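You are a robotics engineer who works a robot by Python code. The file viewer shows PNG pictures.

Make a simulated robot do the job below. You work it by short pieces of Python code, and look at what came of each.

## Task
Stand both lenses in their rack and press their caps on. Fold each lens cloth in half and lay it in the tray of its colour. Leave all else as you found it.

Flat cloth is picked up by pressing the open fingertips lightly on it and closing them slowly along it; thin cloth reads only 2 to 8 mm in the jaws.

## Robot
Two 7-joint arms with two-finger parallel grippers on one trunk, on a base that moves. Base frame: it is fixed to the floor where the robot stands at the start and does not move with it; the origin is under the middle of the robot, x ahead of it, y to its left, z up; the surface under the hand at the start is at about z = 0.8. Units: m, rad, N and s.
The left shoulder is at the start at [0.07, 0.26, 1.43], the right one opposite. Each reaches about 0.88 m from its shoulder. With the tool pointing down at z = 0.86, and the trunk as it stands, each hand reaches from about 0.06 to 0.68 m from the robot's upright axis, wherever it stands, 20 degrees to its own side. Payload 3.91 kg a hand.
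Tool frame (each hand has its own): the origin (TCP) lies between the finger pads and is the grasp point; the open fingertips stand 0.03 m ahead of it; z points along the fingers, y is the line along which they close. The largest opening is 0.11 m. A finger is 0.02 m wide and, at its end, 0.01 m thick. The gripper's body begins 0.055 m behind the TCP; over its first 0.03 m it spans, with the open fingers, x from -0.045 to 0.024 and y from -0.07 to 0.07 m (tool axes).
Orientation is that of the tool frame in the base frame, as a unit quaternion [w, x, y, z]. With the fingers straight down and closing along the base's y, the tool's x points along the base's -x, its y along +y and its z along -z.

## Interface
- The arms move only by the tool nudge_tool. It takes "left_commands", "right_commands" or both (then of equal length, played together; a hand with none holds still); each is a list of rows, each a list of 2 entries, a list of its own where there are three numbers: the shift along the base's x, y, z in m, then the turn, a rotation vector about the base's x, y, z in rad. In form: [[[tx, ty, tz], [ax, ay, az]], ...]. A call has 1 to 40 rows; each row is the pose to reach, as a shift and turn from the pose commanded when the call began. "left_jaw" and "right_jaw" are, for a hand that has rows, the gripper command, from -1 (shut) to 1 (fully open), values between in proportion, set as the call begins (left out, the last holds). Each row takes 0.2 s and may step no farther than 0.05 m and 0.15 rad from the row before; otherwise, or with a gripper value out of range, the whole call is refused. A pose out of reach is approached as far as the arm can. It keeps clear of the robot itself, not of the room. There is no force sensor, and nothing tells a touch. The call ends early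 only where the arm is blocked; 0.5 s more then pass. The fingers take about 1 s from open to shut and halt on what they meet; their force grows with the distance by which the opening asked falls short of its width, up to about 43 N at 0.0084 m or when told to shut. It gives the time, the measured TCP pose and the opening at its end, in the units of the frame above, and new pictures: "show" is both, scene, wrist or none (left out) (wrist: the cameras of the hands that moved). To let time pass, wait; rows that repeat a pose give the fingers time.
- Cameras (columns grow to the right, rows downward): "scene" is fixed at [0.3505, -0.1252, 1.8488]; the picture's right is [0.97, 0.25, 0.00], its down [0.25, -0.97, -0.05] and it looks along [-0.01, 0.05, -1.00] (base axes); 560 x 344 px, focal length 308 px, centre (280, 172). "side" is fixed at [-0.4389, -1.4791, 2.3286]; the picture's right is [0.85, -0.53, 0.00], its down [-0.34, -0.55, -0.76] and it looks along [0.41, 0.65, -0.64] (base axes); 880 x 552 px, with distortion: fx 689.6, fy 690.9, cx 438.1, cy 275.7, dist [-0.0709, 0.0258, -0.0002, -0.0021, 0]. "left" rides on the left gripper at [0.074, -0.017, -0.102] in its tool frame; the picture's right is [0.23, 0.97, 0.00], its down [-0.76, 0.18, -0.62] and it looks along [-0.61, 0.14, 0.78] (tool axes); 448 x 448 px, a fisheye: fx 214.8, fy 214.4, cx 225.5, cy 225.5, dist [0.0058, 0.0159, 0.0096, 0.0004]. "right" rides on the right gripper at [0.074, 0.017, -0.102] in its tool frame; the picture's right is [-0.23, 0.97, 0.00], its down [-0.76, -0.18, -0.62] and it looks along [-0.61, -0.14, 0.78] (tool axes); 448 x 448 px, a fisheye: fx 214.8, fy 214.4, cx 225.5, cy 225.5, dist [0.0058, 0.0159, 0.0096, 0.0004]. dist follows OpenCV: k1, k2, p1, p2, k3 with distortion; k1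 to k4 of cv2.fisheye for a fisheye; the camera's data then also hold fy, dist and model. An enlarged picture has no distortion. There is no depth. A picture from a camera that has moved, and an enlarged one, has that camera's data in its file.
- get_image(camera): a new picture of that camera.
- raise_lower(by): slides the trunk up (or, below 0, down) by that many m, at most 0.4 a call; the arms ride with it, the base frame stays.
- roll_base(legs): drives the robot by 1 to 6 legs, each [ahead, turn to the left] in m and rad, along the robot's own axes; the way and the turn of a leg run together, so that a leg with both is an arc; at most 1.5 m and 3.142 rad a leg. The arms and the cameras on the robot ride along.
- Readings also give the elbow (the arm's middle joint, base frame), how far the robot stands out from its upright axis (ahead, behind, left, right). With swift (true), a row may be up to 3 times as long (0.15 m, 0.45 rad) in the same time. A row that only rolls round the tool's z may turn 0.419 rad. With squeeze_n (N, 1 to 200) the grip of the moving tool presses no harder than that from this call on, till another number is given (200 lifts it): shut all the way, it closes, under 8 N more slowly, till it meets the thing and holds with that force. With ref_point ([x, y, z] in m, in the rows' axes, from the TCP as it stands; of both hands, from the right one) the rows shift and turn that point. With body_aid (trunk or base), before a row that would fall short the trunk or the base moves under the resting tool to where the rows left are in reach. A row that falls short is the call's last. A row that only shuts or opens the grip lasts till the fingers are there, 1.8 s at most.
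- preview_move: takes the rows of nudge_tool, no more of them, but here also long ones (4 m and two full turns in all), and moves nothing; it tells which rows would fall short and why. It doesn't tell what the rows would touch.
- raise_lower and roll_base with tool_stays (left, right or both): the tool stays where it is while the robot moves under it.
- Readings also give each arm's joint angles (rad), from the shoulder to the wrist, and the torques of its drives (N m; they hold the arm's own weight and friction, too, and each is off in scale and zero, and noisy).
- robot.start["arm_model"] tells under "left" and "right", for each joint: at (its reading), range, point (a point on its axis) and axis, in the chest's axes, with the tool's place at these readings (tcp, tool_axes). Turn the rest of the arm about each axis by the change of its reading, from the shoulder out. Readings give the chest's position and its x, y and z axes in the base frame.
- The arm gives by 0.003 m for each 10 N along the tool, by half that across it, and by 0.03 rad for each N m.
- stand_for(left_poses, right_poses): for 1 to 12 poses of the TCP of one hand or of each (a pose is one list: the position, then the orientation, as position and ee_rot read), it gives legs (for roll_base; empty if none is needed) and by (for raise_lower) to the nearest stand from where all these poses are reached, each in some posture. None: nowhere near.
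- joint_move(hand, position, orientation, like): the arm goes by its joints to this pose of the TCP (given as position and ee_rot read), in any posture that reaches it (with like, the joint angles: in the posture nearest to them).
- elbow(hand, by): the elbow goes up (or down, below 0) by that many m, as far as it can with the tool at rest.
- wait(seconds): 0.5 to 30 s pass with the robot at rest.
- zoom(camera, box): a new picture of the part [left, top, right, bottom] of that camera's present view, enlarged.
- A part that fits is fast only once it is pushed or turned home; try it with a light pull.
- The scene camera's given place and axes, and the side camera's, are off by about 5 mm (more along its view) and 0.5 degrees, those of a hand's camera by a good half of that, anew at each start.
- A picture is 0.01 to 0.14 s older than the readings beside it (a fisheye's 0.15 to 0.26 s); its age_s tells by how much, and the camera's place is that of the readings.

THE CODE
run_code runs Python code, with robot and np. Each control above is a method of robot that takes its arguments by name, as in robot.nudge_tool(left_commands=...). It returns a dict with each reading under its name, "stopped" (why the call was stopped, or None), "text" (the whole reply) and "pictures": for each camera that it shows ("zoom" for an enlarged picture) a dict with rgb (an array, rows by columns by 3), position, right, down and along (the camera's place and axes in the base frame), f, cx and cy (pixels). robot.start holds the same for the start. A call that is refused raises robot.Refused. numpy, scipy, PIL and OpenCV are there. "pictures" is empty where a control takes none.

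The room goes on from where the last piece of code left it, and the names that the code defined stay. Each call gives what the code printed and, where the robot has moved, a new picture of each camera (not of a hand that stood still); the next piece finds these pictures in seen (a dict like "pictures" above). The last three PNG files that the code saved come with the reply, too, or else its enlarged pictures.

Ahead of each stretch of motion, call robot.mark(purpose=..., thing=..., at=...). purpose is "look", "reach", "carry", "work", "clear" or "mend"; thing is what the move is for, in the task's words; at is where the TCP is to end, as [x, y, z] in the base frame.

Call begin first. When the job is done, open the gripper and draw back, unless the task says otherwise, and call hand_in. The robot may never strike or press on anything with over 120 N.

Request:
begin()

```text
The code runs in /workdir/runs/start0.
time_s: 0.0
left_position: [0.5537, 0.2924, 1.0679]
left_ee_rot: [-0.001, 0.0, 1.0, 0.0]
left_finger_gap: 0.1097
left_joint angles: [1.644, 0.567, -2.087, 1.555, -1.096, 0.07, 2.56]
left_joint torques: [23.66, -0.97, 8.14, -1.73, -0.1, 0.27, -0.13]
left_elbow: [0.4059, 0.4406, 1.4374]
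right_position: [0.5485, -0.215, 0.9611]
right_ee_rot: [0.0, 0.0, 1.0, 0.001]
right_finger_gap: 0.1101
right_joint angles: [0.4, -0.07, 0.016, 1.452, -0.25, -1.861, 0.253]
right_joint torques: [17.51, -0.84, -0.92, 6.96, 0.1, 0.05, 0.1]
right_elbow: [0.245, -0.2342, 1.0977]
trunk travel left (down, up): [-0.94, 0.0]
robot x, y, heading: [-0.0014, 0.0009, -0.002]
stands out: [0.607, 0.284, 0.523, 0.323]
chest position: [-0.0004, 0.0, 1.4296]
chest axes: [[1.0, 0.0, -0.0002], [0.0, 1.0, -0.0001], [0.0002, 0.0001, 1.0]]
at 0 s; pictures: scene, right, left, side
```

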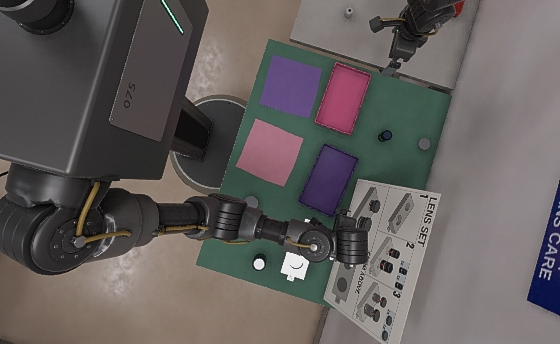

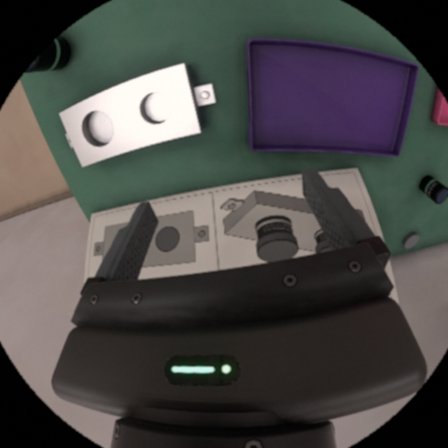

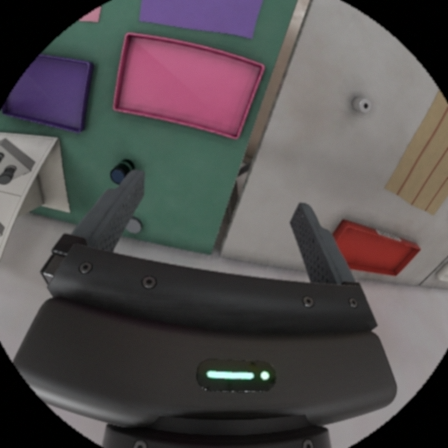

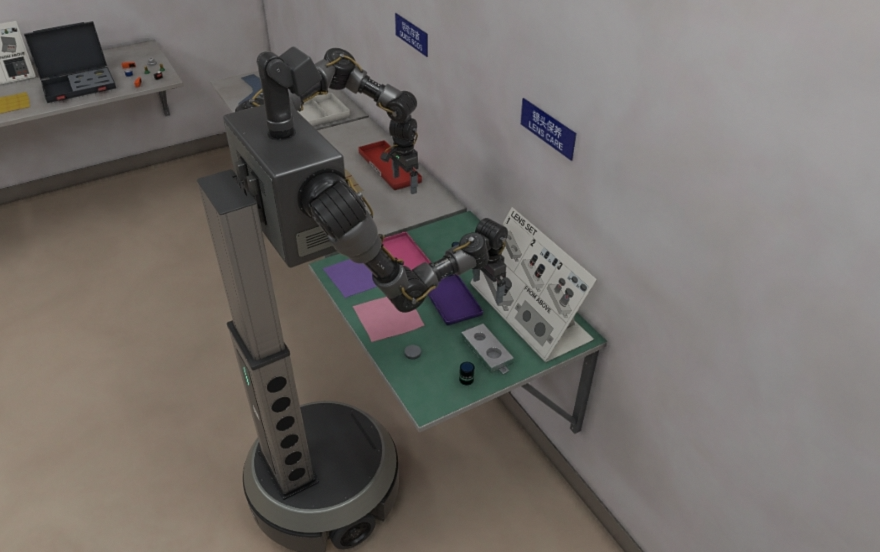

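```python
from PIL import Image
import cv2, json
print(robot.start.keys())
print(robot.start['arm_model'])
for k,v in robot.start['pictures'].items(): print(k,{a:b for a,b in v.items() if a!='rgb'})
def save(rgb,name): Image.fromarray(rgb).save(name)
z=robot.zoom(camera='side',box=[460,200,620,370]); print({a:b for a,b in z['pictures']['zoom'].items() if a!='rgb'}, z['pictures']['zoom']['rgb'].shape)
z=robot.zoom(camera='scene',box=[310,170,460,344])
z=robot.zoom(camera='side',box=[390,300,530,410])
```

```text
dict_keys(['stopped', 'text', 'time_s', 'left_position', 'left_ee_rot', 'left_finger_gap', 'left_joint angles', 'left_joint torques', 'left_elbow', 'right_position', 'right_ee_rot', 'right_finger_gap', 'right_joint angles', 'right_joint torques', 'right_elbow', 'trunk travel left (down, up)', 'robot x, y, heading', 'stands out', 'chest position', 'chest axes', 'pictures', 'arm_model'])
{'left': {'at': [1.64462, 0.56653, -2.08706, 1.55456, -1.09572, 0.06981, 2.5597], 'range': [[-1.15192, 2.96706], [-0.40143, 2.56563], [-2.56563, 2.56563], [0.03491, 2.51327], [-1.46608, 1.46608], [-2.00713, 2.00713], [-3.00197, 3.00197]], 'point': [[0.0697, 0.1877, 0.0001], [0.0697, 0.26, 0.0001], [0.1653, 0.321, 0.0072], [0.4037, 0.4403, 0.0095], [0.5492, 0.2891, -0.0943], [0.5537, 0.2921, -0.1716], [0.5537, 0.2921, -0.2266]], 'axis': [[0.0, -1.0, -0.0001], [-0.074, -0.0001, 0.9973], [-0.8415, -0.5366, -0.0625], [-0.1998, 0.4166, -0.8869], [-0.8332, -0.5485, -0.0699], [-0.5499, 0.8352, 0.0004], [0.0001, -0.0004, 1.0]], 'slides': [False, False, False, False, False, False, False], 'tcp': [0.5537, 0.2922, -0.3616], 'tool_axes': [[-1.0, -0.0003, 0.0001], [-0.0003, 1.0, 0.0004], [-0.0001, 0.0004, -1.0]]}, 'right': {'at': [0.39968, -0.06964, 0.01501, 1.45211, -0.24923, -1.86017, 0.25272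], 'range': [[-1.15192, 2.96706], [-0.40143, 2.56563], [-2.56563, 2.56563], [0.03491, 2.51327], [-1.46608, 1.46608], [-2.00713, 2.00713], [-3.00197, 3.00197]], 'point': [[0.0697, -0.1879, 0.0001], [0.0697, -0.2603, 0.0001], [0.1138, -0.2524, -0.1042], [0.2453, -0.2344, -0.3356], [0.4769, -0.2337, -0.3011], [0.5488, -0.2152, -0.2789], [0.5488, -0.2152, -0.3339]], 'axis': [[0.0, -1.0, -0.0001], [-0.9211, 0.0, -0.3894], [0.3884, 0.0696, -0.9189], [0.0133, -0.9975, -0.07], [0.2766, 0.0709, -0.9584], [0.2498, -0.9683, 0.0005], [0.0004, -0.0004, -1.0]], 'slides': [False, False, False, False, False, False, False], 'tcp': [0.5489, -0.2152, -0.4689], 'tool_axes': [[-1.0, 0.0002, -0.0004], [0.0002, 1.0, -0.0004], [0.0004, -0.0004, -1.0]]}}
scene {'position': array([ 0.3505, -0.1252,  1.8488]), 'right': array([0.9678, 0.2516, 0.    ]), 'down': array([ 0.2512, -0.9666, -0.0501]), 'along': array([-0.0126,  0.0485, -0.9987]), 'f': 307.8, 'cx': 280.0, 'cy': 172.0, 'age_s': 0.088}
right {'position': array([ 0.4751, -0.1977,  1.0643]), 'right': array([2.274e-01, 9.738e-01, 3.000e-04]), 'down': array([ 0.7614, -0.1781,  0.6234]), 'along': array([ 0.6071, -0.1415, -0.7819]), 'f': 214.8, 'cx': 225.5, 'cy': 225.5, 'fy': 214.4, 'dist': array([0.0058, 0.0159, 0.0096, 0.0004]), 'model': 'fisheye', 'age_s': 0.227}
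left {'position': array([0.4827, 0.2748, 1.1713]), 'right': array([-0.227 ,  0.9739,  0.    ]), 'down': array([0.7632, 0.1779, 0.6213]), 'along': array([ 0.6051,  0.1411, -0.7836]), 'f': 214.8, 'cx': 225.5, 'cy': 225.5, 'fy': 214.4, 'dist': array([0.0058, 0.0159, 0.0096, 0.0004]), 'model': 'fisheye', 'age_s': 0.176}
side {'position': array([-0.4389, -1.4791,  2.3286]), 'right': array([ 0.846 , -0.5331,  0.    ]), 'down': array([-0.3436, -0.5453, -0.7646]), 'along': array([ 0.4076,  0.6469, -0.6445]), 'f': 689.6, 'cx': 438.1, 'cy': 275.7, 'fy': 690.9, 'dist': array([-0.0709,  0.0258, -0.0002, -0.0021,  0.    ]), 'model': 'radial', 'age_s': 0.112}
{'position': array([-0.4389, -1.4791,  2.3286]), 'right': array([ 0.846 , -0.5331,  0.    ]), 'down': array([-0.3436, -0.5453, -0.7646]), 'along': array([ 0.4076,  0.6469, -0.6445]), 'f': 2212.6, 'cx': 110.5, 'cy': 244.1, 'age_s': 0.112} (548, 880, 3)
at 0 s; pictures: 002_zoom.png, 003_zoom.png, 004_zoom.png
```

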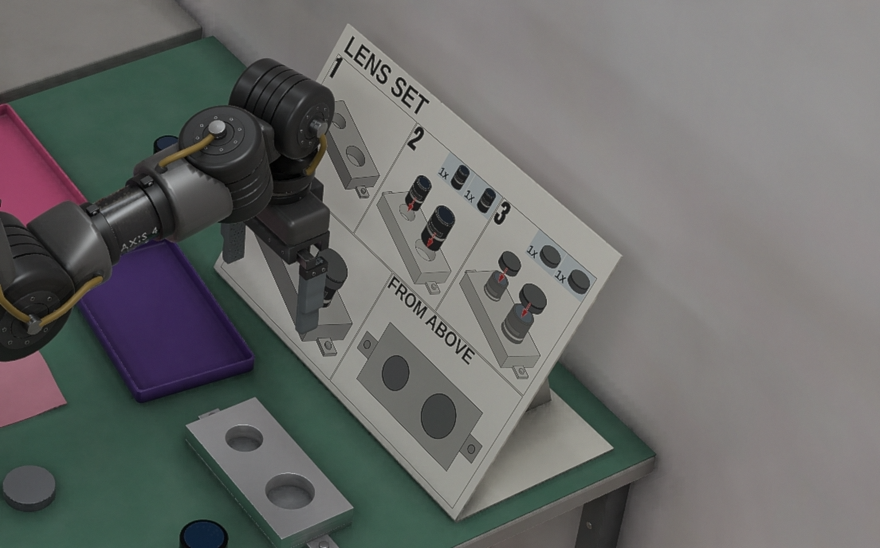

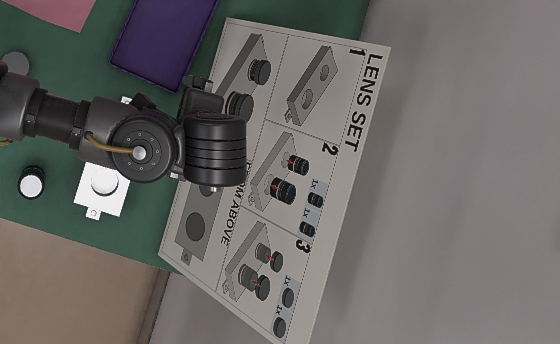

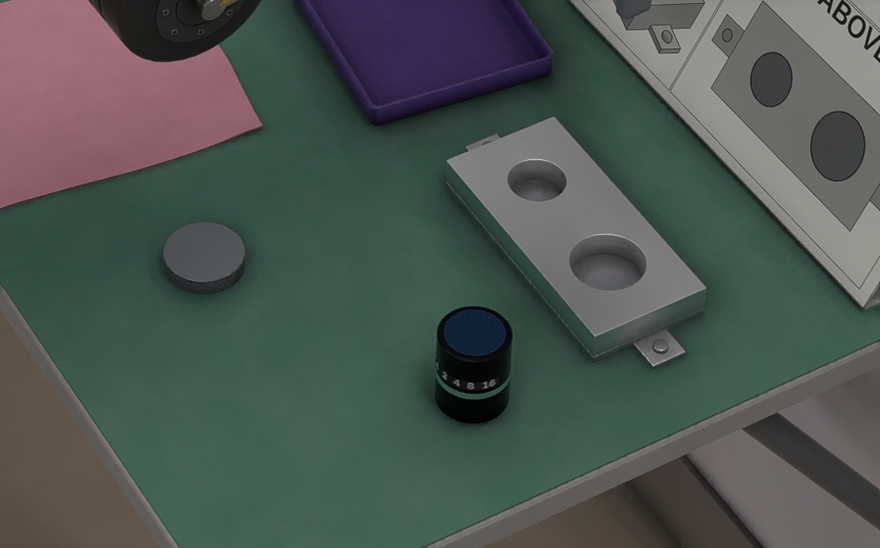

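```python
Z={}
def zoom(cam,box,name):
    z=robot.zoom(camera=cam,box=box)['pictures']['zoom']; Z[name]=z; save(z['rgb'],name+'.png')
    print(name,z['rgb'].shape,z['f'],z['cx'],z['cy'])
    return z
zoom('scene',[370,115,450,165],'sc_small')
zoom('scene',[225,230,325,292],'sc_big')
zoom('scene',[200,40,420,220],'sc_cloth')
```

```text
sc_small (344, 560, 3) 2117.8 -614.4 392.2
sc_big (344, 560, 3) 1707.9 307.7 -321.8
sc_cloth (344, 560, 3) 588.3 222.7 252.3
at 0 s; pictures: sc_small.png, sc_big.png, sc_cloth.png
```

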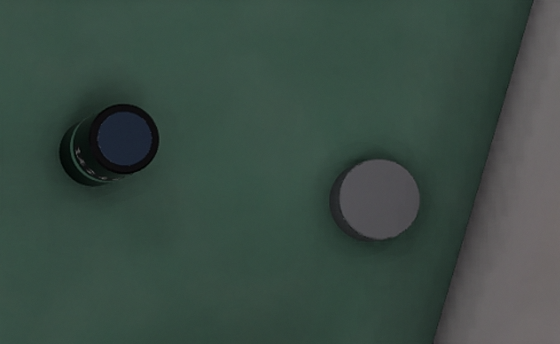

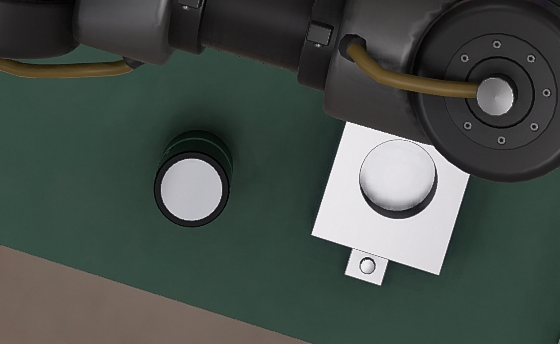

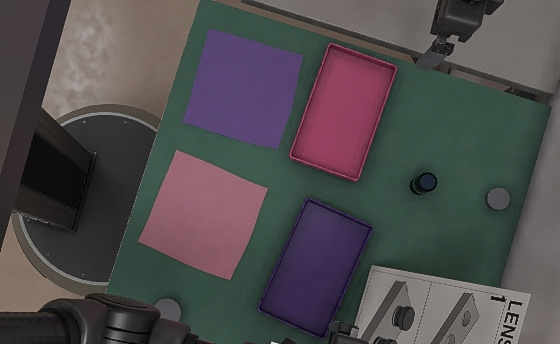

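```python
zoom('right',[20,30,230,200],'r_rack')
zoom('left',[80,140,180,250],'l_small')
zoom('right',[380,150,448,270],'r_small')
```

```text
r_rack (448, 448, 3) 206.2 441.9 441.9
l_small (448, 448, 3) 706.6 599.7 352.3
r_small (448, 448, 3) 506.4 -416.1 285.5
at 0 s; pictures: r_rack.png, l_small.png, r_small.png
```

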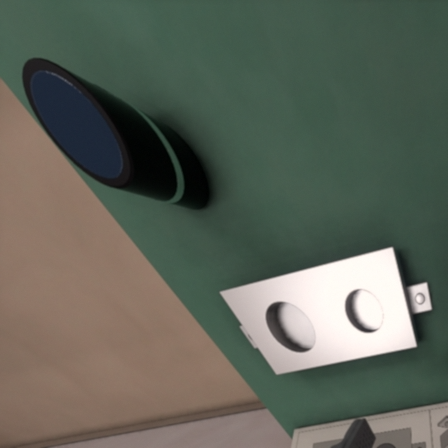

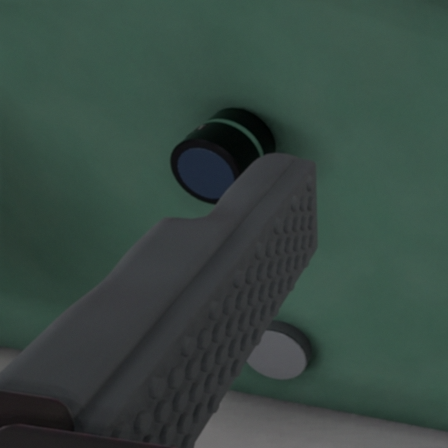

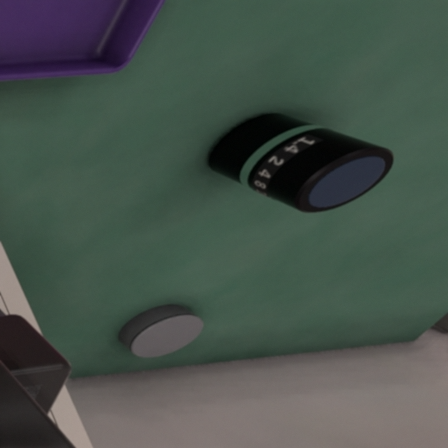

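```python
from scipy.spatial.transform import Rotation as Rot
from scipy.optimize import least_squares
def camR(p):
    M=np.array([p['right'],p['down'],p['along']],float).T
    u,s,vt=np.linalg.svd(M); return u@vt
def ray(p,u,v):
    fx=p['f']; fy=p.get('fy',fx)
    m=p.get('model')
    if m=='fisheye':
        K=np.array([[fx,0,p['cx']],[0,fy,p['cy']],[0,0,1.]])
        x=(u-p['cx'])/fx; y=(v-p['cy'])/fy; rd=np.hypot(x,y); k=p['dist']; th=rd
        for _ in range(30):
            f=th*(1+k[0]*th**2+k[1]*th**4+k[2]*th**6+k[3]*th**8)-rd
            df=1+3*k[0]*th**2+5*k[1]*th**4+7*k[2]*th**6+9*k[3]*th**8
            th-=f/df
        d=np.array([x/rd*np.sin(th),y/rd*np.sin(th),np.cos(th)]) if rd>1e-9 else np.array([0,0,1.])
    elif m=='radial':
        K=np.array([[fx,0,p['cx']],[0,fy,p['cy']],[0,0,1.]])
        q=cv2.undistortPoints(np.array([[[u,v]]],float),K,np.array(p['dist']))[0,0]; d=np.array([q[0],q[1],1])
    else: d=np.array([(u-p['cx'])/fx,(v-p['cy'])/fy,1.])
    d=camR(p)@d
    return np.array(p['position'],float),d/np.linalg.norm(d)
def proj(p,P):
    P=np.atleast_2d(P); c=(P-np.array(p['position']))@camR(p)
    fx=p['f']; fy=p.get('fy',fx); m=p.get('model')
    if m=='fisheye':
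        r=np.hypot(c[:,0],c[:,1]); th=np.arctan2(r,c[:,2]); k=p['dist']
        rd=th*(1+k[0]*th**2+k[1]*th**4+k[2]*th**6+k[3]*th**8)
        x=c[:,0]/np.maximum(r,1e-9)*rd; y=c[:,1]/np.maximum(r,1e-9)*rd
    else:
        x=c[:,0]/c[:,2]; y=c[:,1]/c[:,2]
        if m=='radial':
            k1,k2,p1,p2,k3=p['dist']; r2=x*x+y*y; s=1+k1*r2+k2*r2**2+k3*r2**3
            x,y=x*s+2*p1*x*y+p2*(r2+2*x*x), y*s+p1*(r2+2*y*y)+2*p2*x*y
    return np.stack([fx*x+p['cx'],fy*y+p['cy']],1)
def onz(p,u,v,z):
    o,d=ray(p,u,v); return o+d*(z-o[2])/d[2]
def tri(obs):
    A=np.zeros((3,3)); b=np.zeros(3); rs=[]
    for p,u,v in obs:
        o,d=ray(p,u,v); M=np.eye(3)-np.outer(d,d); A+=M; b+=M@o; rs.append((o,M))
    X=np.linalg.solve(A,b)
    return X.round(4),[round(float(np.linalg.norm(M@(X-o))),4) for o,M in rs]
np.set_printoptions(suppress=True,precision=4,linewidth=160)
S0=robot.start['pictures']
def show(p,name,scale=2,box=None,gamma=1.0,pts=None,grid=0):
    im=p['rgb']
    if gamma!=1: im=(255*(im/255.)**gamma).astype(np.uint8)
    if box is None: box=[0,0,im.shape[1],im.shape[0]]
    l,t,r,b=box
    im=cv2.resize(np.ascontiguousarray(im[t:b,l:r]),None,fx=scale,fy=scale,interpolation=cv2.INTER_CUBIC)
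    if pts is not None:
        for q in pts:
            cv2.circle(im,(int(round((q[0]-l+.5)*scale-.5)),int(round((q[1]-t+.5)*scale-.5))),1,(255,255,0),-1)
    save(im,name+'.png')
print(tri([(Z['sc_big'],311,235),(S0['right'],81,166)]))
zoom('side',[440,315,530,385],'sd_rack')
zoom('side',[315,225,495,345],'sd_cloth')
zoom('right',[50,55,225,175],'r_rack2')
```

```text
(array([ 0.4635, -0.3753,  0.8695]), [0.0448, 0.0448])
sd_rack (548, 880, 3) 5384.8 72.0 -306.7
sd_cloth (548, 880, 3) 3151.8 591.3 231.5
r_rack2 (448, 448, 3) 326.9 448.6 481.4
at 0 s; pictures: sd_rack.png, sd_cloth.png, r_rack2.png
```

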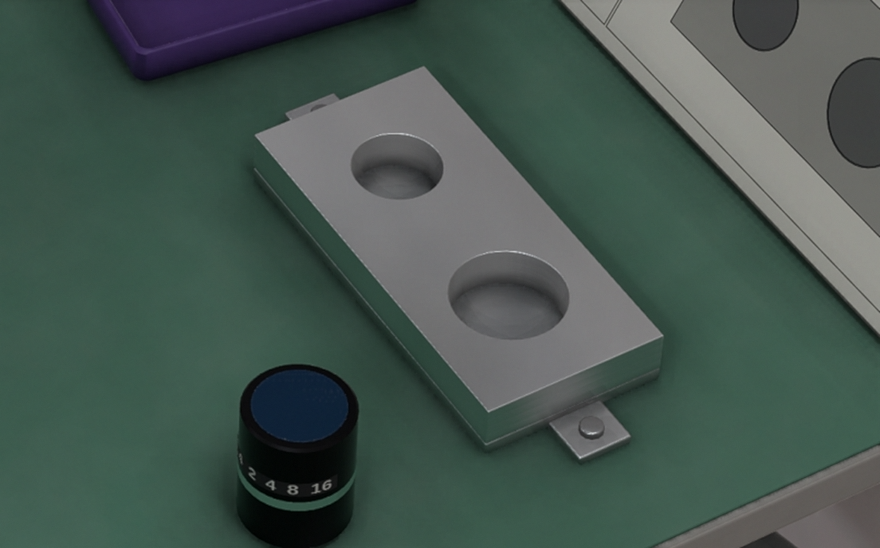

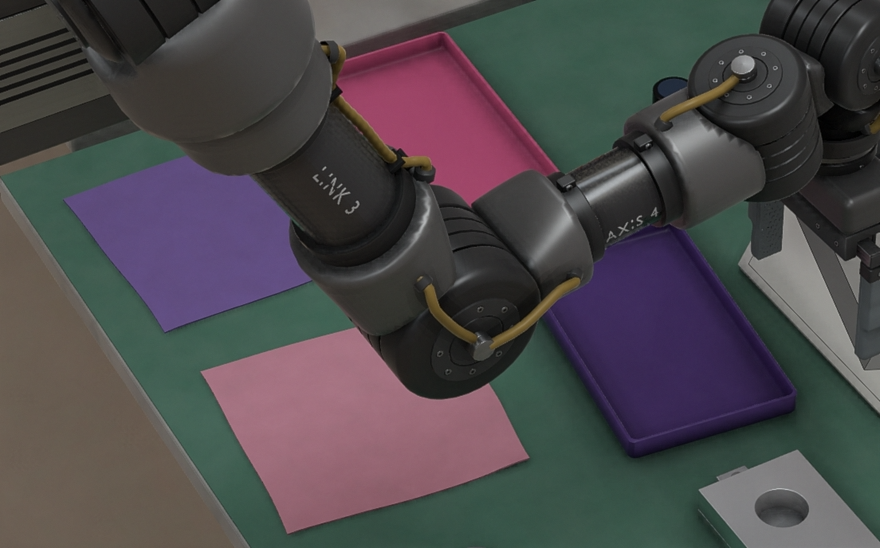

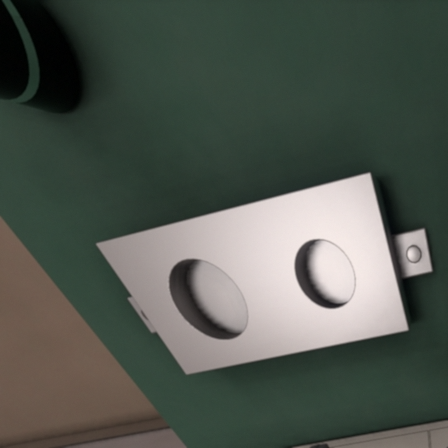

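```python
sc,sd,rr=Z['sc_big'],Z['sd_rack'],Z['r_rack2']
c1=[(sc,311,235),(sd,488,411),(rr,96,243)]
c2=[(sc,440,274),(sd,663,336),(rr,187,374)]
c3=[(sd,255,135),(rr,371,173)]
c4=[(sd,424,67),(rr,408,330)]
for c in (c1,c2): print(tri(c),tri(c[:2]),tri(c[1:]),tri(c[::2]))
for c in (c3,c4): print(tri(c))
print('big hole',tri([(sc,398,179),(sd,508.5,295)]))
print('big lens top',tri([(sc,191.5,189),(sd,299,408)]))
print('screw',tri([(sc,367,266),(sd,592,426)]))
a,b=Z['sc_cloth'],Z['sd_cloth']
for n,p,q in [('purple --+',(210,29),(64,200)),('purple',(184,121),(165,331)),('pink',(177,150),(201,372)),('pink',(138,241),(287,533)),('pink',(231,279),(529,459)),('ptray',(260,310),(630,445)),('ptray',(324,337),(796,395)),('pinktray',(397,66),(443,32))]:
    print(n,tri([(a,*p),(b,*q)]))
print('small lens top',tri([(Z['sc_small'],124,138),(Z['l_small'],205,173)]),tri([(Z['sc_small'],124,138),(Z['r_small'],347,181)]),tri([(Z['l_small'],205,173),(Z['r_small'],347,181)]))
print('small cap top',tri([(Z['sc_small'],379.5,199),(Z['l_small'],276,355)]),tri([(Z['sc_small'],379.5,199),(Z['r_small'],167,336)]))
zoom('side',[390,335,440,367],'sd_cap')
zoom('scene',[225,185,275,217],'sc_cap')
zoom('side',[440,350,495,395],'sd_big')
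```

```text
(array([ 0.4286, -0.4005,  0.8191]), [0.0077, 0.0032, 0.0105]) (array([ 0.4251, -0.3974,  0.815 ]), [0.0023, 0.0023]) (array([ 0.4312, -0.4035,  0.82  ]), [0.0067, 0.0067]) (array([ 0.4303, -0.3963,  0.8281]), [0.0088, 0.0088])
(array([ 0.5084, -0.4031,  0.8199]), [0.0077, 0.0045, 0.0111]) (array([ 0.5053, -0.4006,  0.813 ]), [0.0021, 0.0021]) (array([ 0.5112, -0.4064,  0.8205]), [0.0074, 0.0074]) (array([ 0.5069, -0.392 ,  0.8413]), [0.0076, 0.0076])
(array([ 0.4401, -0.2317,  0.8139]), [0.0059, 0.0059])
(array([ 0.5203, -0.2362,  0.8171]), [0.0074, 0.0074])
big hole (array([ 0.4671, -0.3525,  0.8144]), [0.0022, 0.0022])
big lens top (array([ 0.3492, -0.3812,  0.8462]), [0.0023, 0.0023])
screw (array([ 0.4641, -0.4117,  0.7968]), [0.0026, 0.0026])
purple --+ (array([0.2123, 0.3178, 0.7868]), [0.0019, 0.0019])
purple (array([0.2101, 0.1395, 0.788 ]), [0.0021, 0.0021])
pink (array([0.2117, 0.0843, 0.7895]), [0.0022, 0.0022])
pink (array([ 0.1866, -0.0939,  0.7921]), [0.0025, 0.0025])
pink (array([ 0.3654, -0.1175,  0.7883]), [0.0019, 0.0019])
ptray (array([ 0.4267, -0.1567,  0.8024]), [0.0004, 0.0004])
ptray (array([ 0.5507, -0.1756,  0.8023]), [0.0025, 0.0025])
pinktray (array([0.5586, 0.3318, 0.801 ]), [0.0009, 0.0009])
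small lens top (array([0.6498, 0.1278, 0.8652]), [0.0074, 0.0074]) (array([0.6546, 0.1259, 0.8491]), [0.0077, 0.0077]) (array([0.6636, 0.1231, 0.851 ]), [0.002, 0.002])
small cap top (array([0.785 , 0.1399, 0.8314]), [0.0067, 0.0067]) (array([0.7908, 0.1344, 0.8184]), [0.0076, 0.0076])
sd_cap (548, 880, 3) 10481.6 791.3 -869.9
sc_cap (344, 560, 3) 3309.0 602.5 -139.8
sd_big (548, 880, 3) 8362.0 81.8 -900.5
at 0 s; pictures: sd_cap.png, sc_cap.png, sd_big.png
```

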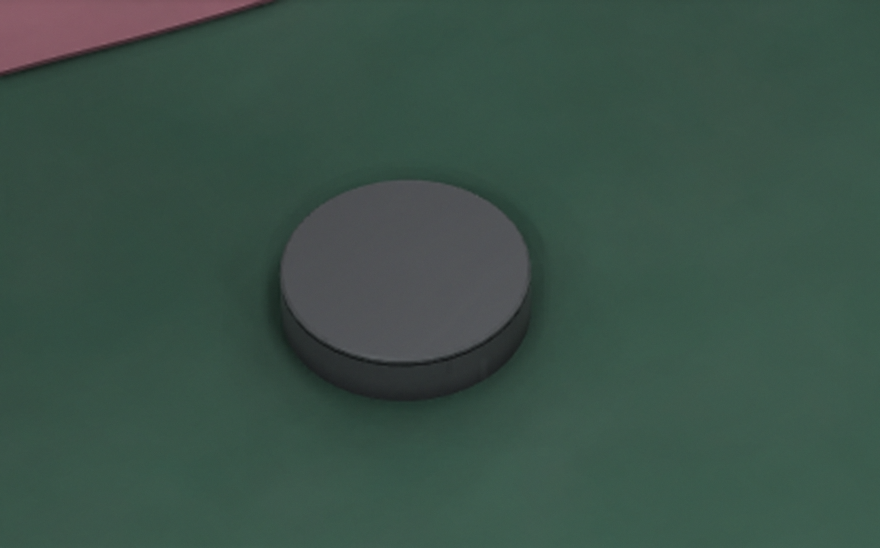

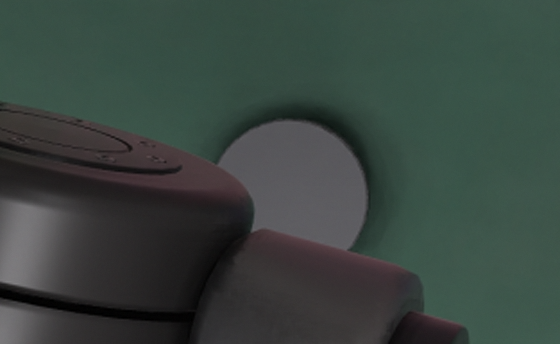

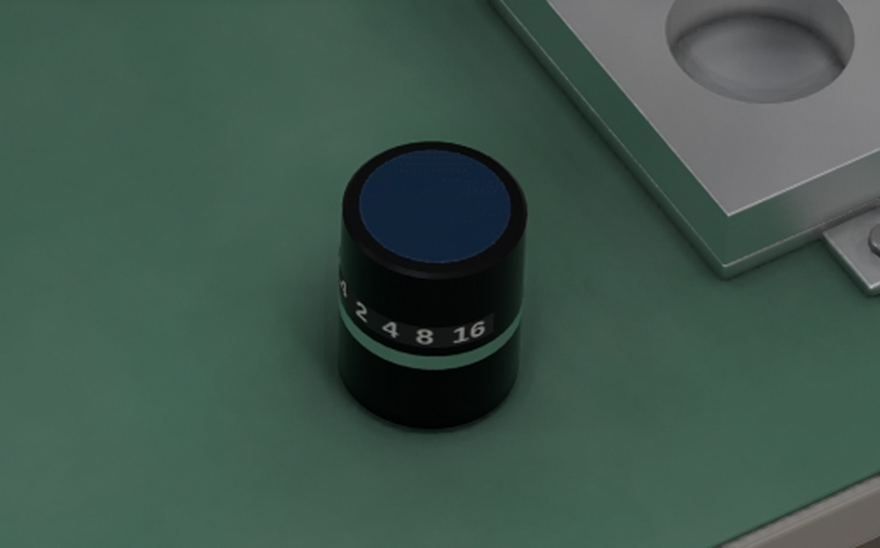

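```python
sc0=S0['scene']; sd0=S0['side']
for n,uv in [('far left',(451,93)),('near left',(269,39)),('near right',(197,266)),('far edge',(426,190))]:
    print(n,onz(sc0,*uv,0.792))
print('far right',onz(sd0,607,342,0.792), 'near right',onz(sd0,419,427,0.792))
print('wall', onz(Z['sc_small'],534,0,0.792), onz(Z['sc_small'],434,343,0.792))
print('cap', onz(Z['sc_small'],379.5,199,0.804))
print('board top L',tri([(sc0,441,194),(sd0,512,207)]),'top R',tri([(sc0,400,345),(sd0,597,279)]))
print('board bottom L',tri([(sc0,358,179),(sd0,471,283)]),'bot R',tri([(sc0,324,300),(sd0,546,361)]))
print('big cap',tri([(Z['sc_cap'],290,196),(Z['sd_cap'],405,272)]))
def qdown(yaw=0,tilt=0):
    R=Rot.from_rotvec([0,0,yaw])*Rot.from_rotvec([0,-tilt,0])*Rot.from_quat([0,1,0,0])
    q=R.as_quat(); return [float(q[3]),float(q[0]),float(q[1]),float(q[2])]
L=[[0.655,0.125,0.84]+qdown(0),[0.79,0.137,0.825]+qdown(0),[0.475,-0.275,0.85]+qdown(0),[0.475,-0.275,0.92]+qdown(0)]
Rr=[[0.35,-0.38,0.84]+qdown(0),[0.467,-0.352,0.85]+qdown(0),[0.28,-0.23,0.825]+qdown(0)]
r=robot.stand_for(left_poses=L,right_poses=Rr); print(r['text'])
r=robot.stand_for(right_poses=L+Rr); print(r['text'])
r=robot.stand_for(left_poses=L[:1]+L[2:],right_poses=Rr); print(r['text'])
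r=robot.stand_for(left_poses=L[:2]); print(r['text'])
```

```text
far left [0.8442 0.3425 0.792 ]
near left [0.182  0.3693 0.792 ]
near right [ 0.1453 -0.453   0.792 ]
far edge [ 0.837  -0.0078  0.792 ]
far right [ 0.8082 -0.4891  0.792 ] near right [ 0.1449 -0.4544  0.792 ]
wall [0.8479 0.2635 0.792 ] [0.8385 0.0819 0.792 ]
cap [0.7905 0.1425 0.804 ]
board top L (array([ 0.7545, -0.0372,  1.0561]), [0.0006, 0.0006]) top R (array([ 0.7555, -0.4413,  1.0363]), [0.0044, 0.0044])
board bottom L (array([ 0.6038, -0.0309,  0.7942]), [0.0021, 0.0021]) bot R (array([ 0.5895, -0.4532,  0.7988]), [0.002, 0.002])
big cap (array([ 0.2707, -0.2031,  0.8006]), [0.0025, 0.0025])
legs: [[0.0, -0.785], [0.2121, 0.0], [0.0, 0.524]]
by: -0.1
legs: [[0.0, 0.785], [0.2121, 0.0], [0.0, -0.262]]
by: -0.2
legs: [[0.0, -0.785], [0.2121, 0.0], [0.0, 0.524]]
by: 0.0
legs: [[0.0, -0.464], [0.1677, 0.0], [0.0, 0.202]]
by: -0.2
at 0 s; pictures: scene, side
```

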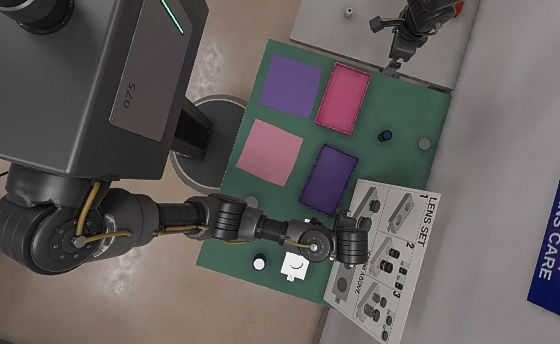

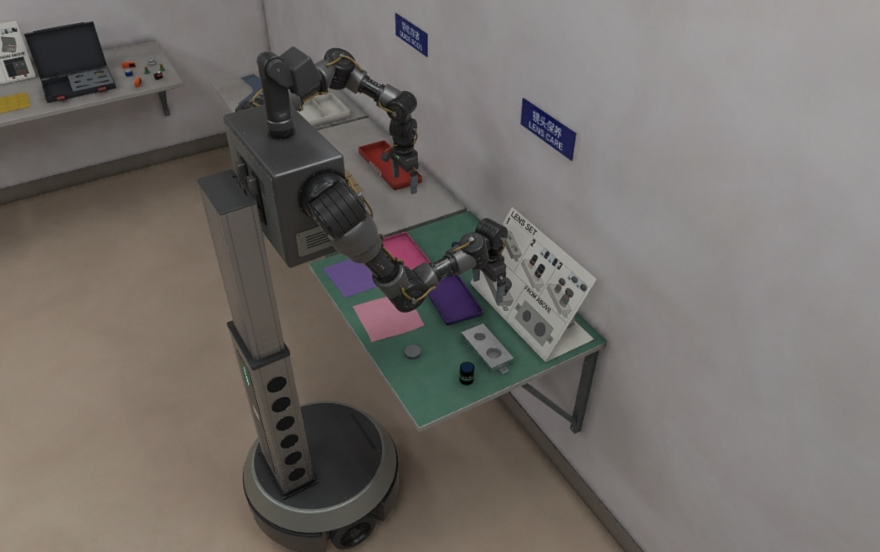

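```python
AM=robot.start['arm_model']
def fk(hand,q,allpts=False):
    m=AM[hand]; R=np.eye(3); t=np.zeros(3); pts=[]; axs=[]
    for i in range(7):
        p=np.array(m['point'][i]); a=np.array(m['axis'][i]); a=a/np.linalg.norm(a)
        pts.append(R@p+t); axs.append(R@a)
        Ri=Rot.from_rotvec(a*(q[i]-m['at'][i])).as_matrix()
        t=t+R@(p-Ri@p); R=R@Ri
    P=R@np.array(m['tcp'])+t; RT=R@np.array(m['tool_axes']).T
    return (P,RT,np.array(pts),np.array(axs)) if allpts else (P,RT)
def Rdown(yaw=0,tilt=0): return (Rot.from_rotvec([0,0,yaw])*Rot.from_rotvec([0,-tilt,0])*Rot.from_quat([0,1,0,0])).as_matrix()
def ik(hand,P,R,stand,q0=None,marg=0.08):
    x,y,th,h=stand; Rc=Rot.from_rotvec([0,0,th]).as_matrix(); c=np.array([x,y,1.43+h])
    Pl=Rc.T@(np.array(P)-c); Rl=Rc.T@R
    rg=np.array(AM[hand]['range']); lo=rg[:,0]+marg; hi=rg[:,1]-marg
    lo[3]=max(lo[3],0.35)
    q=np.clip(np.array(AM[hand]['at'] if q0 is None else q0,float),lo,hi)
    for it in range(150):
        p,r,pts,axs=fk(hand,q,True)
        e=np.r_[Pl-p,0.3*Rot.from_matrix(Rl@r.T).as_rotvec()]
        if np.linalg.norm(e)<3e-4: break
        J=np.vstack([np.cross(axs,p-pts).T,0.3*axs.T])
        free=np.ones(7,bool)
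        for _ in range(3):
            Jf=J*free; dq=Jf.T@np.linalg.solve(Jf@Jf.T+1e-4*np.eye(6),e)
            bad=((q<=lo+1e-6)&(dq<0))|((q>=hi-1e-6)&(dq>0))
            if not bad.any(): break
            free&=~bad
        dq*=min(1,0.2/max(np.abs(dq).max(),1e-9)); q=np.clip(q+dq,lo,hi)
    return q,np.linalg.norm(e),Rc@pts[3]+c
for stand in [(0,0,-0.5,-0.15),(0,0,-0.5,-0.2),(0.06,-0.015,-0.45,-0.12),(0.1,-0.02,-0.4,-0.1),(0.1,-0.02,-0.4,-0.15),(0.13,0,0,-0.2)]:
    print(stand)
    for n,h,P,yaw in [('slens','left',(0.655,0.125,0.835),-0.3),('scap','left',(0.79,0.14,0.825),0),('spocket','left',(0.475,-0.275,0.84),-0.6),('spocket0','left',(0.475,-0.275,0.84),0),('blens','right',(0.35,-0.38,0.835),0),('bpocket','right',(0.467,-0.352,0.84),0),('bcap','right',(0.27,-0.203,0.825),0)]:
        q,e,el=ik(h,P,Rdown(yaw),stand); print('  ',n,round(e,4),q.round(2),el.round(2))
```

```text
(0, 0, -0.5, -0.15)
   slens 0.0 [ 1.49  0.8  -2.16  1.46 -0.93  0.01  2.45] [0.55 0.28 1.24]
   scap 0.0001 [ 1.32  0.43 -2.36  0.37 -0.9   0.67  2.36] [0.55 0.15 1.17]
   spocket 0.0 [ 1.42 -0.19 -2.07  0.98 -1.09  0.13  2.71] [ 0.46 -0.06  1.21]
   spocket0 0.0066 [ 1.2  -0.17 -1.49  0.73 -1.39 -0.34  2.92] [ 0.44 -0.05  1.15]
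   blens 0.0171 [ 0.25 -0.08 -0.17  1.7  -0.08 -1.93 -0.24] [ 0.06 -0.31  0.92]
   bpocket 0.0 [ 0.55 -0.21 -0.14  1.24 -0.38 -1.84  0.1 ] [ 0.17 -0.3   0.98]
   bcap 0.0247 [-0.03 -0.04 -0.6   1.98 -0.12 -1.93  0.22] [-0.03 -0.27  0.9 ]
(0, 0, -0.5, -0.2)
   slens 0.0 [ 1.61  0.84 -2.15  1.56 -1.02  0.03  2.49] [0.55 0.3  1.22]
   scap 0.0001 [ 1.46  0.54 -2.25  0.62 -1.01  0.51  2.34] [0.56 0.19 1.17]
   spocket 0.0001 [ 1.52 -0.15 -2.02  1.11 -1.15  0.15  2.77] [ 0.47 -0.06  1.2 ]
   spocket0 0.0303 [ 1.34 -0.23 -1.66  0.65 -1.39 -0.08  2.92] [ 0.44 -0.08  1.14]
   blens 0.0528 [ 0.24 -0.1  -0.14  1.78 -0.14 -1.93 -0.21] [ 0.06 -0.3   0.87]
   bpocket 0.0121 [ 0.58 -0.2  -0.23  1.34 -0.1  -1.93 -0.11] [ 0.17 -0.31  0.94]
   bcap 0.0605 [-0.05 -0.01 -0.62  2.08 -0.09 -1.93  0.2 ] [-0.04 -0.28  0.85]
(0.06, -0.015, -0.45, -0.12)
   slens 0.0 [ 1.43  0.79 -2.16  1.61 -0.88 -0.12  2.52] [0.6  0.29 1.25]
   scap 0.0 [ 1.35  0.59 -2.16  0.86 -0.89  0.29  2.45] [0.6  0.22 1.22]
   spocket 0.0 [ 1.35 -0.24 -2.07  1.09 -1.08  0.01  2.81] [ 0.5  -0.07  1.22]
   spocket0 0.0168 [ 1.06 -0.23 -1.4   0.78 -1.39 -0.53  2.92] [ 0.47 -0.05  1.14]
   blens 0.0085 [ 0.06 -0.01 -0.16  1.89 -0.   -1.93 -0.29] [ 0.06 -0.29  0.93]
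   bpocket 0.0003 [ 0.33 -0.17 -0.1   1.52 -0.4  -1.89  0.08] [ 0.17 -0.29  0.97]
   bcap 0.0032 [-0.12  0.11 -0.73  2.1  -0.   -1.93  0.29] [-0.02 -0.29  0.93]
(0.1, -0.02, -0.4, -0.1)
   slens 0.0001 [ 1.38  0.74 -2.16  1.67 -0.86 -0.21  2.56] [0.62 0.3  1.26]
   scap 0.0 [ 1.33  0.58 -2.14  1.   -0.86  0.17  2.51] [0.63 0.24 1.23]
   spocket 0.0002 [ 1.28 -0.32 -2.06  1.07 -1.1  -0.07  2.82] [ 0.51 -0.07  1.21]
   spocket0 0.0138 [ 0.96 -0.29 -1.35  0.8  -1.39 -0.67  2.92] [ 0.48 -0.05  1.13]
   blens 0.0001 [-0.08 -0.11  0.09  1.99 -0.31 -1.92 -0.21] [ 0.08 -0.25  0.95]
   bpocket 0.0 [ 0.19 -0.14 -0.05  1.67 -0.41 -1.89  0.06] [ 0.18 -0.28  0.97]
   bcap 0.0001 [-0.32  0.07 -0.53  2.15 -0.36 -1.85  0.46] [-0.03 -0.26  0.96]
(0.1, -0.02, -0.4, -0.15)
   slens 0.0 [ 1.48  0.79 -2.15  1.79 -0.96 -0.19  2.63] [0.62 0.31 1.24]
   scap 0.0001 [ 1.44  0.65 -2.13  1.15 -0.94  0.15  2.55] [0.63 0.26 1.22]
   spocket 0.0001 [ 1.34 -0.28 -1.91  1.19 -1.23 -0.11  2.86] [ 0.53 -0.06  1.19]
   spocket0 0.046 [ 1.08 -0.32 -1.44  0.75 -1.39 -0.49  2.92] [ 0.49 -0.07  1.12]
   blens 0.0327 [-0.11 -0.04 -0.02  2.11 -0.1  -1.93 -0.29] [ 0.05 -0.3   0.9 ]
   bpocket 0.0256 [ 0.19 -0.08 -0.17  1.78 -0.13 -1.93 -0.1 ] [ 0.17 -0.31  0.92]
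   bcap 0.0186 [-0.22  0.21 -0.76  2.28 -0.   -1.93  0.38] [-0.02 -0.32  0.91]
(0.13, 0, 0, -0.2)
   slens 0.0 [ 1.56  0.22 -2.06  1.54 -1.08  0.    2.6 ] [0.57 0.32 1.21]
   scap 0.0001 [ 1.47 -0.05 -2.21  0.62 -1.08  0.43  2.39] [0.57 0.22 1.17]
   spocket 0.1163 [ 1.11 -0.32 -1.52  1.36 -1.39 -0.47  2.53] [0.51 0.11 1.08]
   spocket0 0.1202 [ 1.   -0.32 -1.42  1.26 -1.39 -0.58  2.92] [0.5  0.11 1.05]
   blens 0.0454 [-0.34  0.82 -0.58  2.43  1.39 -1.93 -0.47] [ 0.13 -0.53  0.97]
   bpocket 0.069 [-0.17 -0.06  0.33  2.28 -0.01 -1.93 -0.33] [ 0.16 -0.25  0.85]
   bcap 0.0678 [-0.46  0.35 -0.6   2.43  0.   -1.93  0.68] [ 0.06 -0.37  0.89]
at 0 s; pictures: none, as the robot has not moved
```

```python
def arc(s,th): return (s*np.sin(th)/th, s*(1-np.cos(th))/th, th)
tasks=[('slens','left',(0.655,0.125,0.835),-0.4),('scap','left',(0.79,0.14,0.825),-0.2),('spocket','left',(0.475,-0.275,0.84),-0.9),('spocketH','left',(0.475,-0.275,0.93),-0.9),('blens','right',(0.35,-0.38,0.835),0),('bpocket','right',(0.467,-0.352,0.84),0),('bcap','right',(0.27,-0.203,0.825),0)]
for s,th,h in [(0.12,-0.5,0),(0.10,-0.6,0),(0.12,-0.6,0),(0.14,-0.55,0),(0.1,-0.5,-0.06),(0.08,-0.55,-0.08)]:
    stand=(*arc(s,th),h); print(s,th,h,np.round(stand,3))
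    for n,hh,P,yaw in tasks:
        q,e,el=ik(hh,P,Rdown(yaw),stand); print('  ',n,round(e,4),q.round(2),el.round(2))
```

```text
0.12 -0.5 0 [ 0.115 -0.029 -0.5    0.   ]
   slens 0.0001 [ 1.14  0.78 -2.22  1.5  -0.6  -0.25  2.38] [0.64 0.26 1.29]
   scap 0.0001 [ 1.1   0.61 -2.18  0.84 -0.63  0.21  2.33] [0.64 0.2  1.27]
   spocket 0.0002 [ 1.1  -0.28 -2.21  0.94 -0.91 -0.1   2.5 ] [ 0.51 -0.09  1.25]
   spocketH 0.0003 [ 1.3  -0.2  -2.1   1.28 -1.04 -0.12  2.69] [ 0.56 -0.09  1.32]
   blens 0.0001 [-0.06 -0.   -0.09  1.65 -0.46 -1.59  0.05] [ 0.06 -0.29  1.05]
   bpocket 0.0001 [ 0.22 -0.06 -0.29  1.32 -0.39 -1.55  0.18] [ 0.16 -0.32  1.07]
   bcap 0.0 [-0.18  0.19 -0.76  1.8  -0.42 -1.53  0.69] [-0.01 -0.31  1.06]
0.1 -0.6 0 [ 0.094 -0.029 -0.6    0.   ]
   slens 0.0 [ 1.12  0.89 -2.23  1.51 -0.55 -0.23  2.37] [0.64 0.25 1.3 ]
   scap 0.0 [ 1.07  0.72 -2.18  0.85 -0.58  0.24  2.35] [0.64 0.19 1.27]
   spocket 0.0 [ 1.13 -0.13 -2.18  1.04 -0.89 -0.13  2.54] [ 0.53 -0.1   1.26]
   spocketH 0.0 [ 1.32 -0.06 -2.1   1.37 -1.02 -0.15  2.73] [ 0.57 -0.1   1.32]
   blens 0.0 [ 0.06 -0.02 -0.23  1.51 -0.46 -1.58  0.09] [ 0.06 -0.3   1.05]
   bpocket 0.0 [ 0.36 -0.12 -0.41  1.11 -0.38 -1.47  0.2 ] [ 0.17 -0.32  1.09]
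   bcap 0.0001 [-0.1   0.11 -0.78  1.71 -0.43 -1.55  0.62] [-0.02 -0.29  1.05]
0.12 -0.6 0 [ 0.113 -0.035 -0.6    0.   ]
   slens 0.0 [ 1.11  0.91 -2.23  1.57 -0.53 -0.28  2.38] [0.66 0.25 1.3 ]
   scap 0.0001 [ 1.08  0.78 -2.18  0.97 -0.57  0.16  2.37] [0.66 0.21 1.28]
   spocket 0.0 [ 1.12 -0.13 -2.18  1.11 -0.9  -0.18  2.59] [ 0.55 -0.11  1.25]
   spocketH 0.0 [ 1.31 -0.07 -2.09  1.42 -1.04 -0.19  2.78] [ 0.58 -0.11  1.32]
   blens 0.0 [ 0.01 -0.01 -0.22  1.57 -0.47 -1.58  0.09] [ 0.06 -0.3   1.05]
   bpocket 0.0003 [ 0.3  -0.1  -0.4   1.2  -0.39 -1.51  0.21] [ 0.17 -0.32  1.08]
   bcap 0.0 [-0.12  0.15 -0.82  1.74 -0.44 -1.55  0.66] [-0.02 -0.3   1.05]
0.14 -0.55 0 [ 0.133 -0.038 -0.55   0.   ]
   slens 0.0 [ 1.11  0.86 -2.23  1.6  -0.56 -0.32  2.39] [0.67 0.26 1.3 ]
   scap 0.0 [ 1.1   0.75 -2.18  1.03 -0.59  0.11  2.38] [0.67 0.22 1.28]
   spocket 0.0 [ 1.11 -0.2  -2.19  1.09 -0.92 -0.18  2.59] [ 0.55 -0.1   1.25]
   spocketH 0.0001 [ 1.3  -0.15 -2.09  1.4  -1.05 -0.19  2.79] [ 0.59 -0.11  1.31]
   blens 0.0002 [-0.08  0.   -0.14  1.67 -0.47 -1.59  0.06] [ 0.06 -0.29  1.05]
   bpocket 0.0 [ 0.2  -0.07 -0.34  1.34 -0.4  -1.55  0.2 ] [ 0.16 -0.32  1.07]
   bcap 0.0 [-0.17  0.21 -0.83  1.8  -0.43 -1.53  0.73] [-0.01 -0.32  1.06]
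0.1 -0.5 -0.06 [ 0.096 -0.024 -0.5   -0.06 ]
   slens 0.0 [ 1.28  0.84 -2.2   1.63 -0.73 -0.23  2.42] [0.63 0.28 1.28]
   scap 0.0002 [ 1.25  0.69 -2.18  0.99 -0.74  0.18  2.34] [0.64 0.23 1.25]
   spocket 0.0 [ 1.24 -0.22 -2.15  1.12 -0.99 -0.08  2.58] [ 0.53 -0.09  1.24]
   spocketH 0.0001 [ 1.43 -0.17 -2.05  1.38 -1.1  -0.06  2.74] [ 0.56 -0.08  1.3 ]
   blens 0.0 [-0.02 -0.1  -0.    1.79 -0.47 -1.79 -0.04] [ 0.07 -0.26  0.99]
   bpocket 0.0 [ 0.25 -0.12 -0.21  1.44 -0.41 -1.73  0.14] [ 0.17 -0.3   1.01]
   bcap 0.0 [-0.25  0.05 -0.56  1.96 -0.52 -1.75  0.57] [-0.03 -0.26  1.  ]
0.08 -0.55 -0.08 [ 0.076 -0.021 -0.55  -0.08 ]
   slens 0.0 [ 1.33  0.92 -2.21  1.65 -0.75 -0.21  2.42] [0.62 0.28 1.27]
   scap 0.0 [ 1.28  0.75 -2.18  1.01 -0.76  0.21  2.33] [0.63 0.22 1.25]
   spocket 0.0 [ 1.3  -0.14 -2.12  1.2  -1.   -0.08  2.61] [ 0.53 -0.09  1.23]
   spocketH 0.0 [ 1.48 -0.09 -2.03  1.44 -1.11 -0.04  2.76] [ 0.56 -0.08  1.3 ]
   blens 0.0002 [ 0.06 -0.13 -0.05  1.75 -0.47 -1.85 -0.03] [ 0.07 -0.27  0.98]
   bpocket 0.0 [ 0.34 -0.16 -0.24  1.36 -0.41 -1.75  0.14] [ 0.17 -0.3   1.01]
   bcap 0.0 [-0.2  -0.03 -0.55  1.95 -0.52 -1.83  0.49] [-0.03 -0.23  0.97]
at 0 s; pictures: none, as the robot has not moved
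```

```python
def q2R(q): return Rot.from_quat([q[1],q[2],q[3],q[0]]).as_matrix()
CMD={h:[np.array(robot.start[h+'_position']),q2R(robot.start[h+'_ee_rot'])] for h in ('left','right')}
LAST=robot.start
VIEWS={}
def sync(r,hands=('left','right')):
    for h in hands: CMD[h]=[np.array(r[h+'_position']),q2R(r[h+'_ee_rot'])]
def smooth_path(pts,rad):
    pts=[np.array(p,float) for p in pts]; out=[pts[0]]
    for i in range(1,len(pts)-1):
        a,b,c=pts[i-1],pts[i],pts[i+1]
        la,lc=np.linalg.norm(b-a),np.linalg.norm(c-b)
        if la<1e-6 or lc<1e-6: continue
        r1=min(rad,la*0.5); r2=min(rad,lc*0.5)
        p0=b+(a-b)/la*r1; p2=b+(c-b)/lc*r2
        for t in np.linspace(0,1,12): out.append((1-t)**2*p0+2*t*(1-t)*b+t*t*p2)
    out.append(pts[-1]); return np.array(out)
def ease(n):
    if n<=2: return np.arange(1,n+1)/n
    k=min(3,n//2); w=np.ones(n)
    for i in range(k): w[i]=w[n-1-i]=(i+1)/(k+1)
    return np.cumsum(w)/w.sum()
def plan(hand,way,R=None,step=0.04,rad=0.05,n=None,rspan=(0,1)):
    P0,R0=CMD[hand]; path=smooth_path([P0]+list(way),rad)
    s=np.r_[0,np.cumsum(np.linalg.norm(np.diff(path,axis=0),axis=1))]
    rv=Rot.from_matrix((R0 if R is None else R)@R0.T).as_rotvec()
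    fr=lambda e:np.clip((e-rspan[0])/(rspan[1]-rspan[0]),0,1)
    if n is None:
        n=1
        while True:
            e=ease(n)
            if np.diff(np.r_[0,e]).max()*s[-1]<=step and np.diff(np.r_[0,fr(e)]).max()*np.linalg.norm(rv)<=0.13: break
            n+=1
    e=ease(n)
    return [[[float(np.interp(t*s[-1],s,path[:,k])-P0[k]) for k in range(3)],[float(x) for x in rv*fr(t)]] for t in e]
def jaw(w): return float(np.clip(w/0.055-1,-1,1))
def rep(r,hands):
    for h in hands:
        P=np.array(r[h+'_position']); dR=Rot.from_matrix(q2R(r[h+'_ee_rot'])@CMD[h][1].T).as_rotvec()
        print(h,'t',r['time_s'],'pos',P,'err(mm)',((P-CMD[h][0])*1000).round(1),'rot err',dR.round(3),'gap',r[h+'_finger_gap'],'stopped',r['stopped'])
        print('    q',r[h+'_joint angles'],'tau',r[h+'_joint torques'])
def run(rows,gaps=None,**kw):
    global LAST
    a={h+'_commands':v for h,v in rows.items()}
    for h,g in (gaps or {}).items():
        if g is not None: a[h+'_jaw']=jaw(g)
    r=robot.nudge_tool(**a,**kw); LAST=r
    for h,v in rows.items():
        CMD[h]=[CMD[h][0]+np.array(v[-1][0]),Rot.from_rotvec(v[-1][1]).as_matrix()@CMD[h][1]]
    rep(r,rows.keys())
    if r['stopped']: print(r['text'])
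    return r
def go(hand,way,R=None,gap=None,step=0.04,rad=0.05,n=None,rspan=(0,1),**kw):
    return run({hand:plan(hand,way,R,step,rad,n,rspan)},{hand:gap},**kw)
def prev(hand,way,R=None,**k):
    print(robot.preview_move(**{hand+'_commands':plan(hand,way,R,**k)})['text'])
def snap(cam,name):
    r=robot.get_image(camera=cam); p=dict(r['pictures'][cam]); 
    src=r if (cam+'_position') in r else LAST
    if cam in('left','right'):
        p['tcp']=np.array(src[cam+'_position']); p['Rt']=q2R(src[cam+'_ee_rot']); p['gap']=src[cam+'_finger_gap']
    VIEWS[name]=p; return p
for h in('left','right'):
    p=dict(S0[h]); p['tcp']=np.array(robot.start[h+'_position']); p['Rt']=q2R(robot.start[h+'_ee_rot']); p['gap']=robot.start[h+'_finger_gap']; VIEWS[h[0]+'0']=p
prev('right',[(0.35,-0.38,0.92),(0.35,-0.38,0.835)],Rdown(0))
robot.mark(purpose='reach',thing='big lens',at=[0.35,-0.38,0.84])
r=go('right',[(0.445,-0.305,0.93)],Rdown(0))
p=snap('right','r1'); show(p,'r1',2)
print(r['text'])
```

```text
right hand would fall short: row 3, 4, 5, 6, 7, 8, 9, 10, 11 (row 3: the arm would meet the robot's body; short by 0.009 m and 0.0 rad; another posture of the arm reaches the last pose; with body_aid the robot looks for a place from which the rows are in reach)
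right t 1.8 pos [ 0.5051 -0.2534  0.946 ] err(mm) [60.1 51.6 16. ] rot err [0.002 0.    0.   ] gap 0.1101 stopped None
    q [0.333, -0.157, 0.365, 1.553, -0.82, -1.925, 0.485] tau [14.61, -0.29, -2.92, 6.58, 0.21, -0.15, 0.13]
time_s: 1.8
left_position: [0.5538, 0.2925, 1.0678]
left_ee_rot: [-0.001, 0.0, 1.0, 0.0]
left_finger_gap: 0.1097
left_joint angles: [1.644, 0.565, -2.087, 1.553, -1.096, 0.07, 2.559]
left_joint torques: [23.79, -0.67, 7.97, -1.41, -0.09, 0.18, -0.08]
left_elbow: [0.4059, 0.4406, 1.4374]
right_position: [0.5051, -0.2534, 0.946]
right_ee_rot: [0.0, 0.0, 1.0, 0.001]
right_finger_gap: 0.1101
right_joint angles: [0.333, -0.157, 0.365, 1.553, -0.82, -1.925, 0.485]
right_joint torques: [14.61, -0.29, -2.92, 6.58, 0.21, -0.15, 0.13]
right_elbow: [0.2208, -0.2127, 1.0828]
right hand out of reach, approached as far as the arm can: row 3 (row 3: the arm would meet the robot's body; short by 0.01 m and 0.0 rad)
right joints allow a turn about the tool's z of: [3.665, 0.0]
trunk travel left (down, up): [-0.94, 0.0]
robot x, y, heading: [-0.0014, 0.0009, -0.002]
stands out: [0.607, 0.284, 0.523, 0.344]
chest position: [-0.0006, -0.0001, 1.4294]
chest axes: [[1.0, 0.0, -0.0001], [0.0, 1.0, 0.0], [0.0001, 0.0, 1.0]]
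at 2 s; pictures: scene, right, side, r1.png
```

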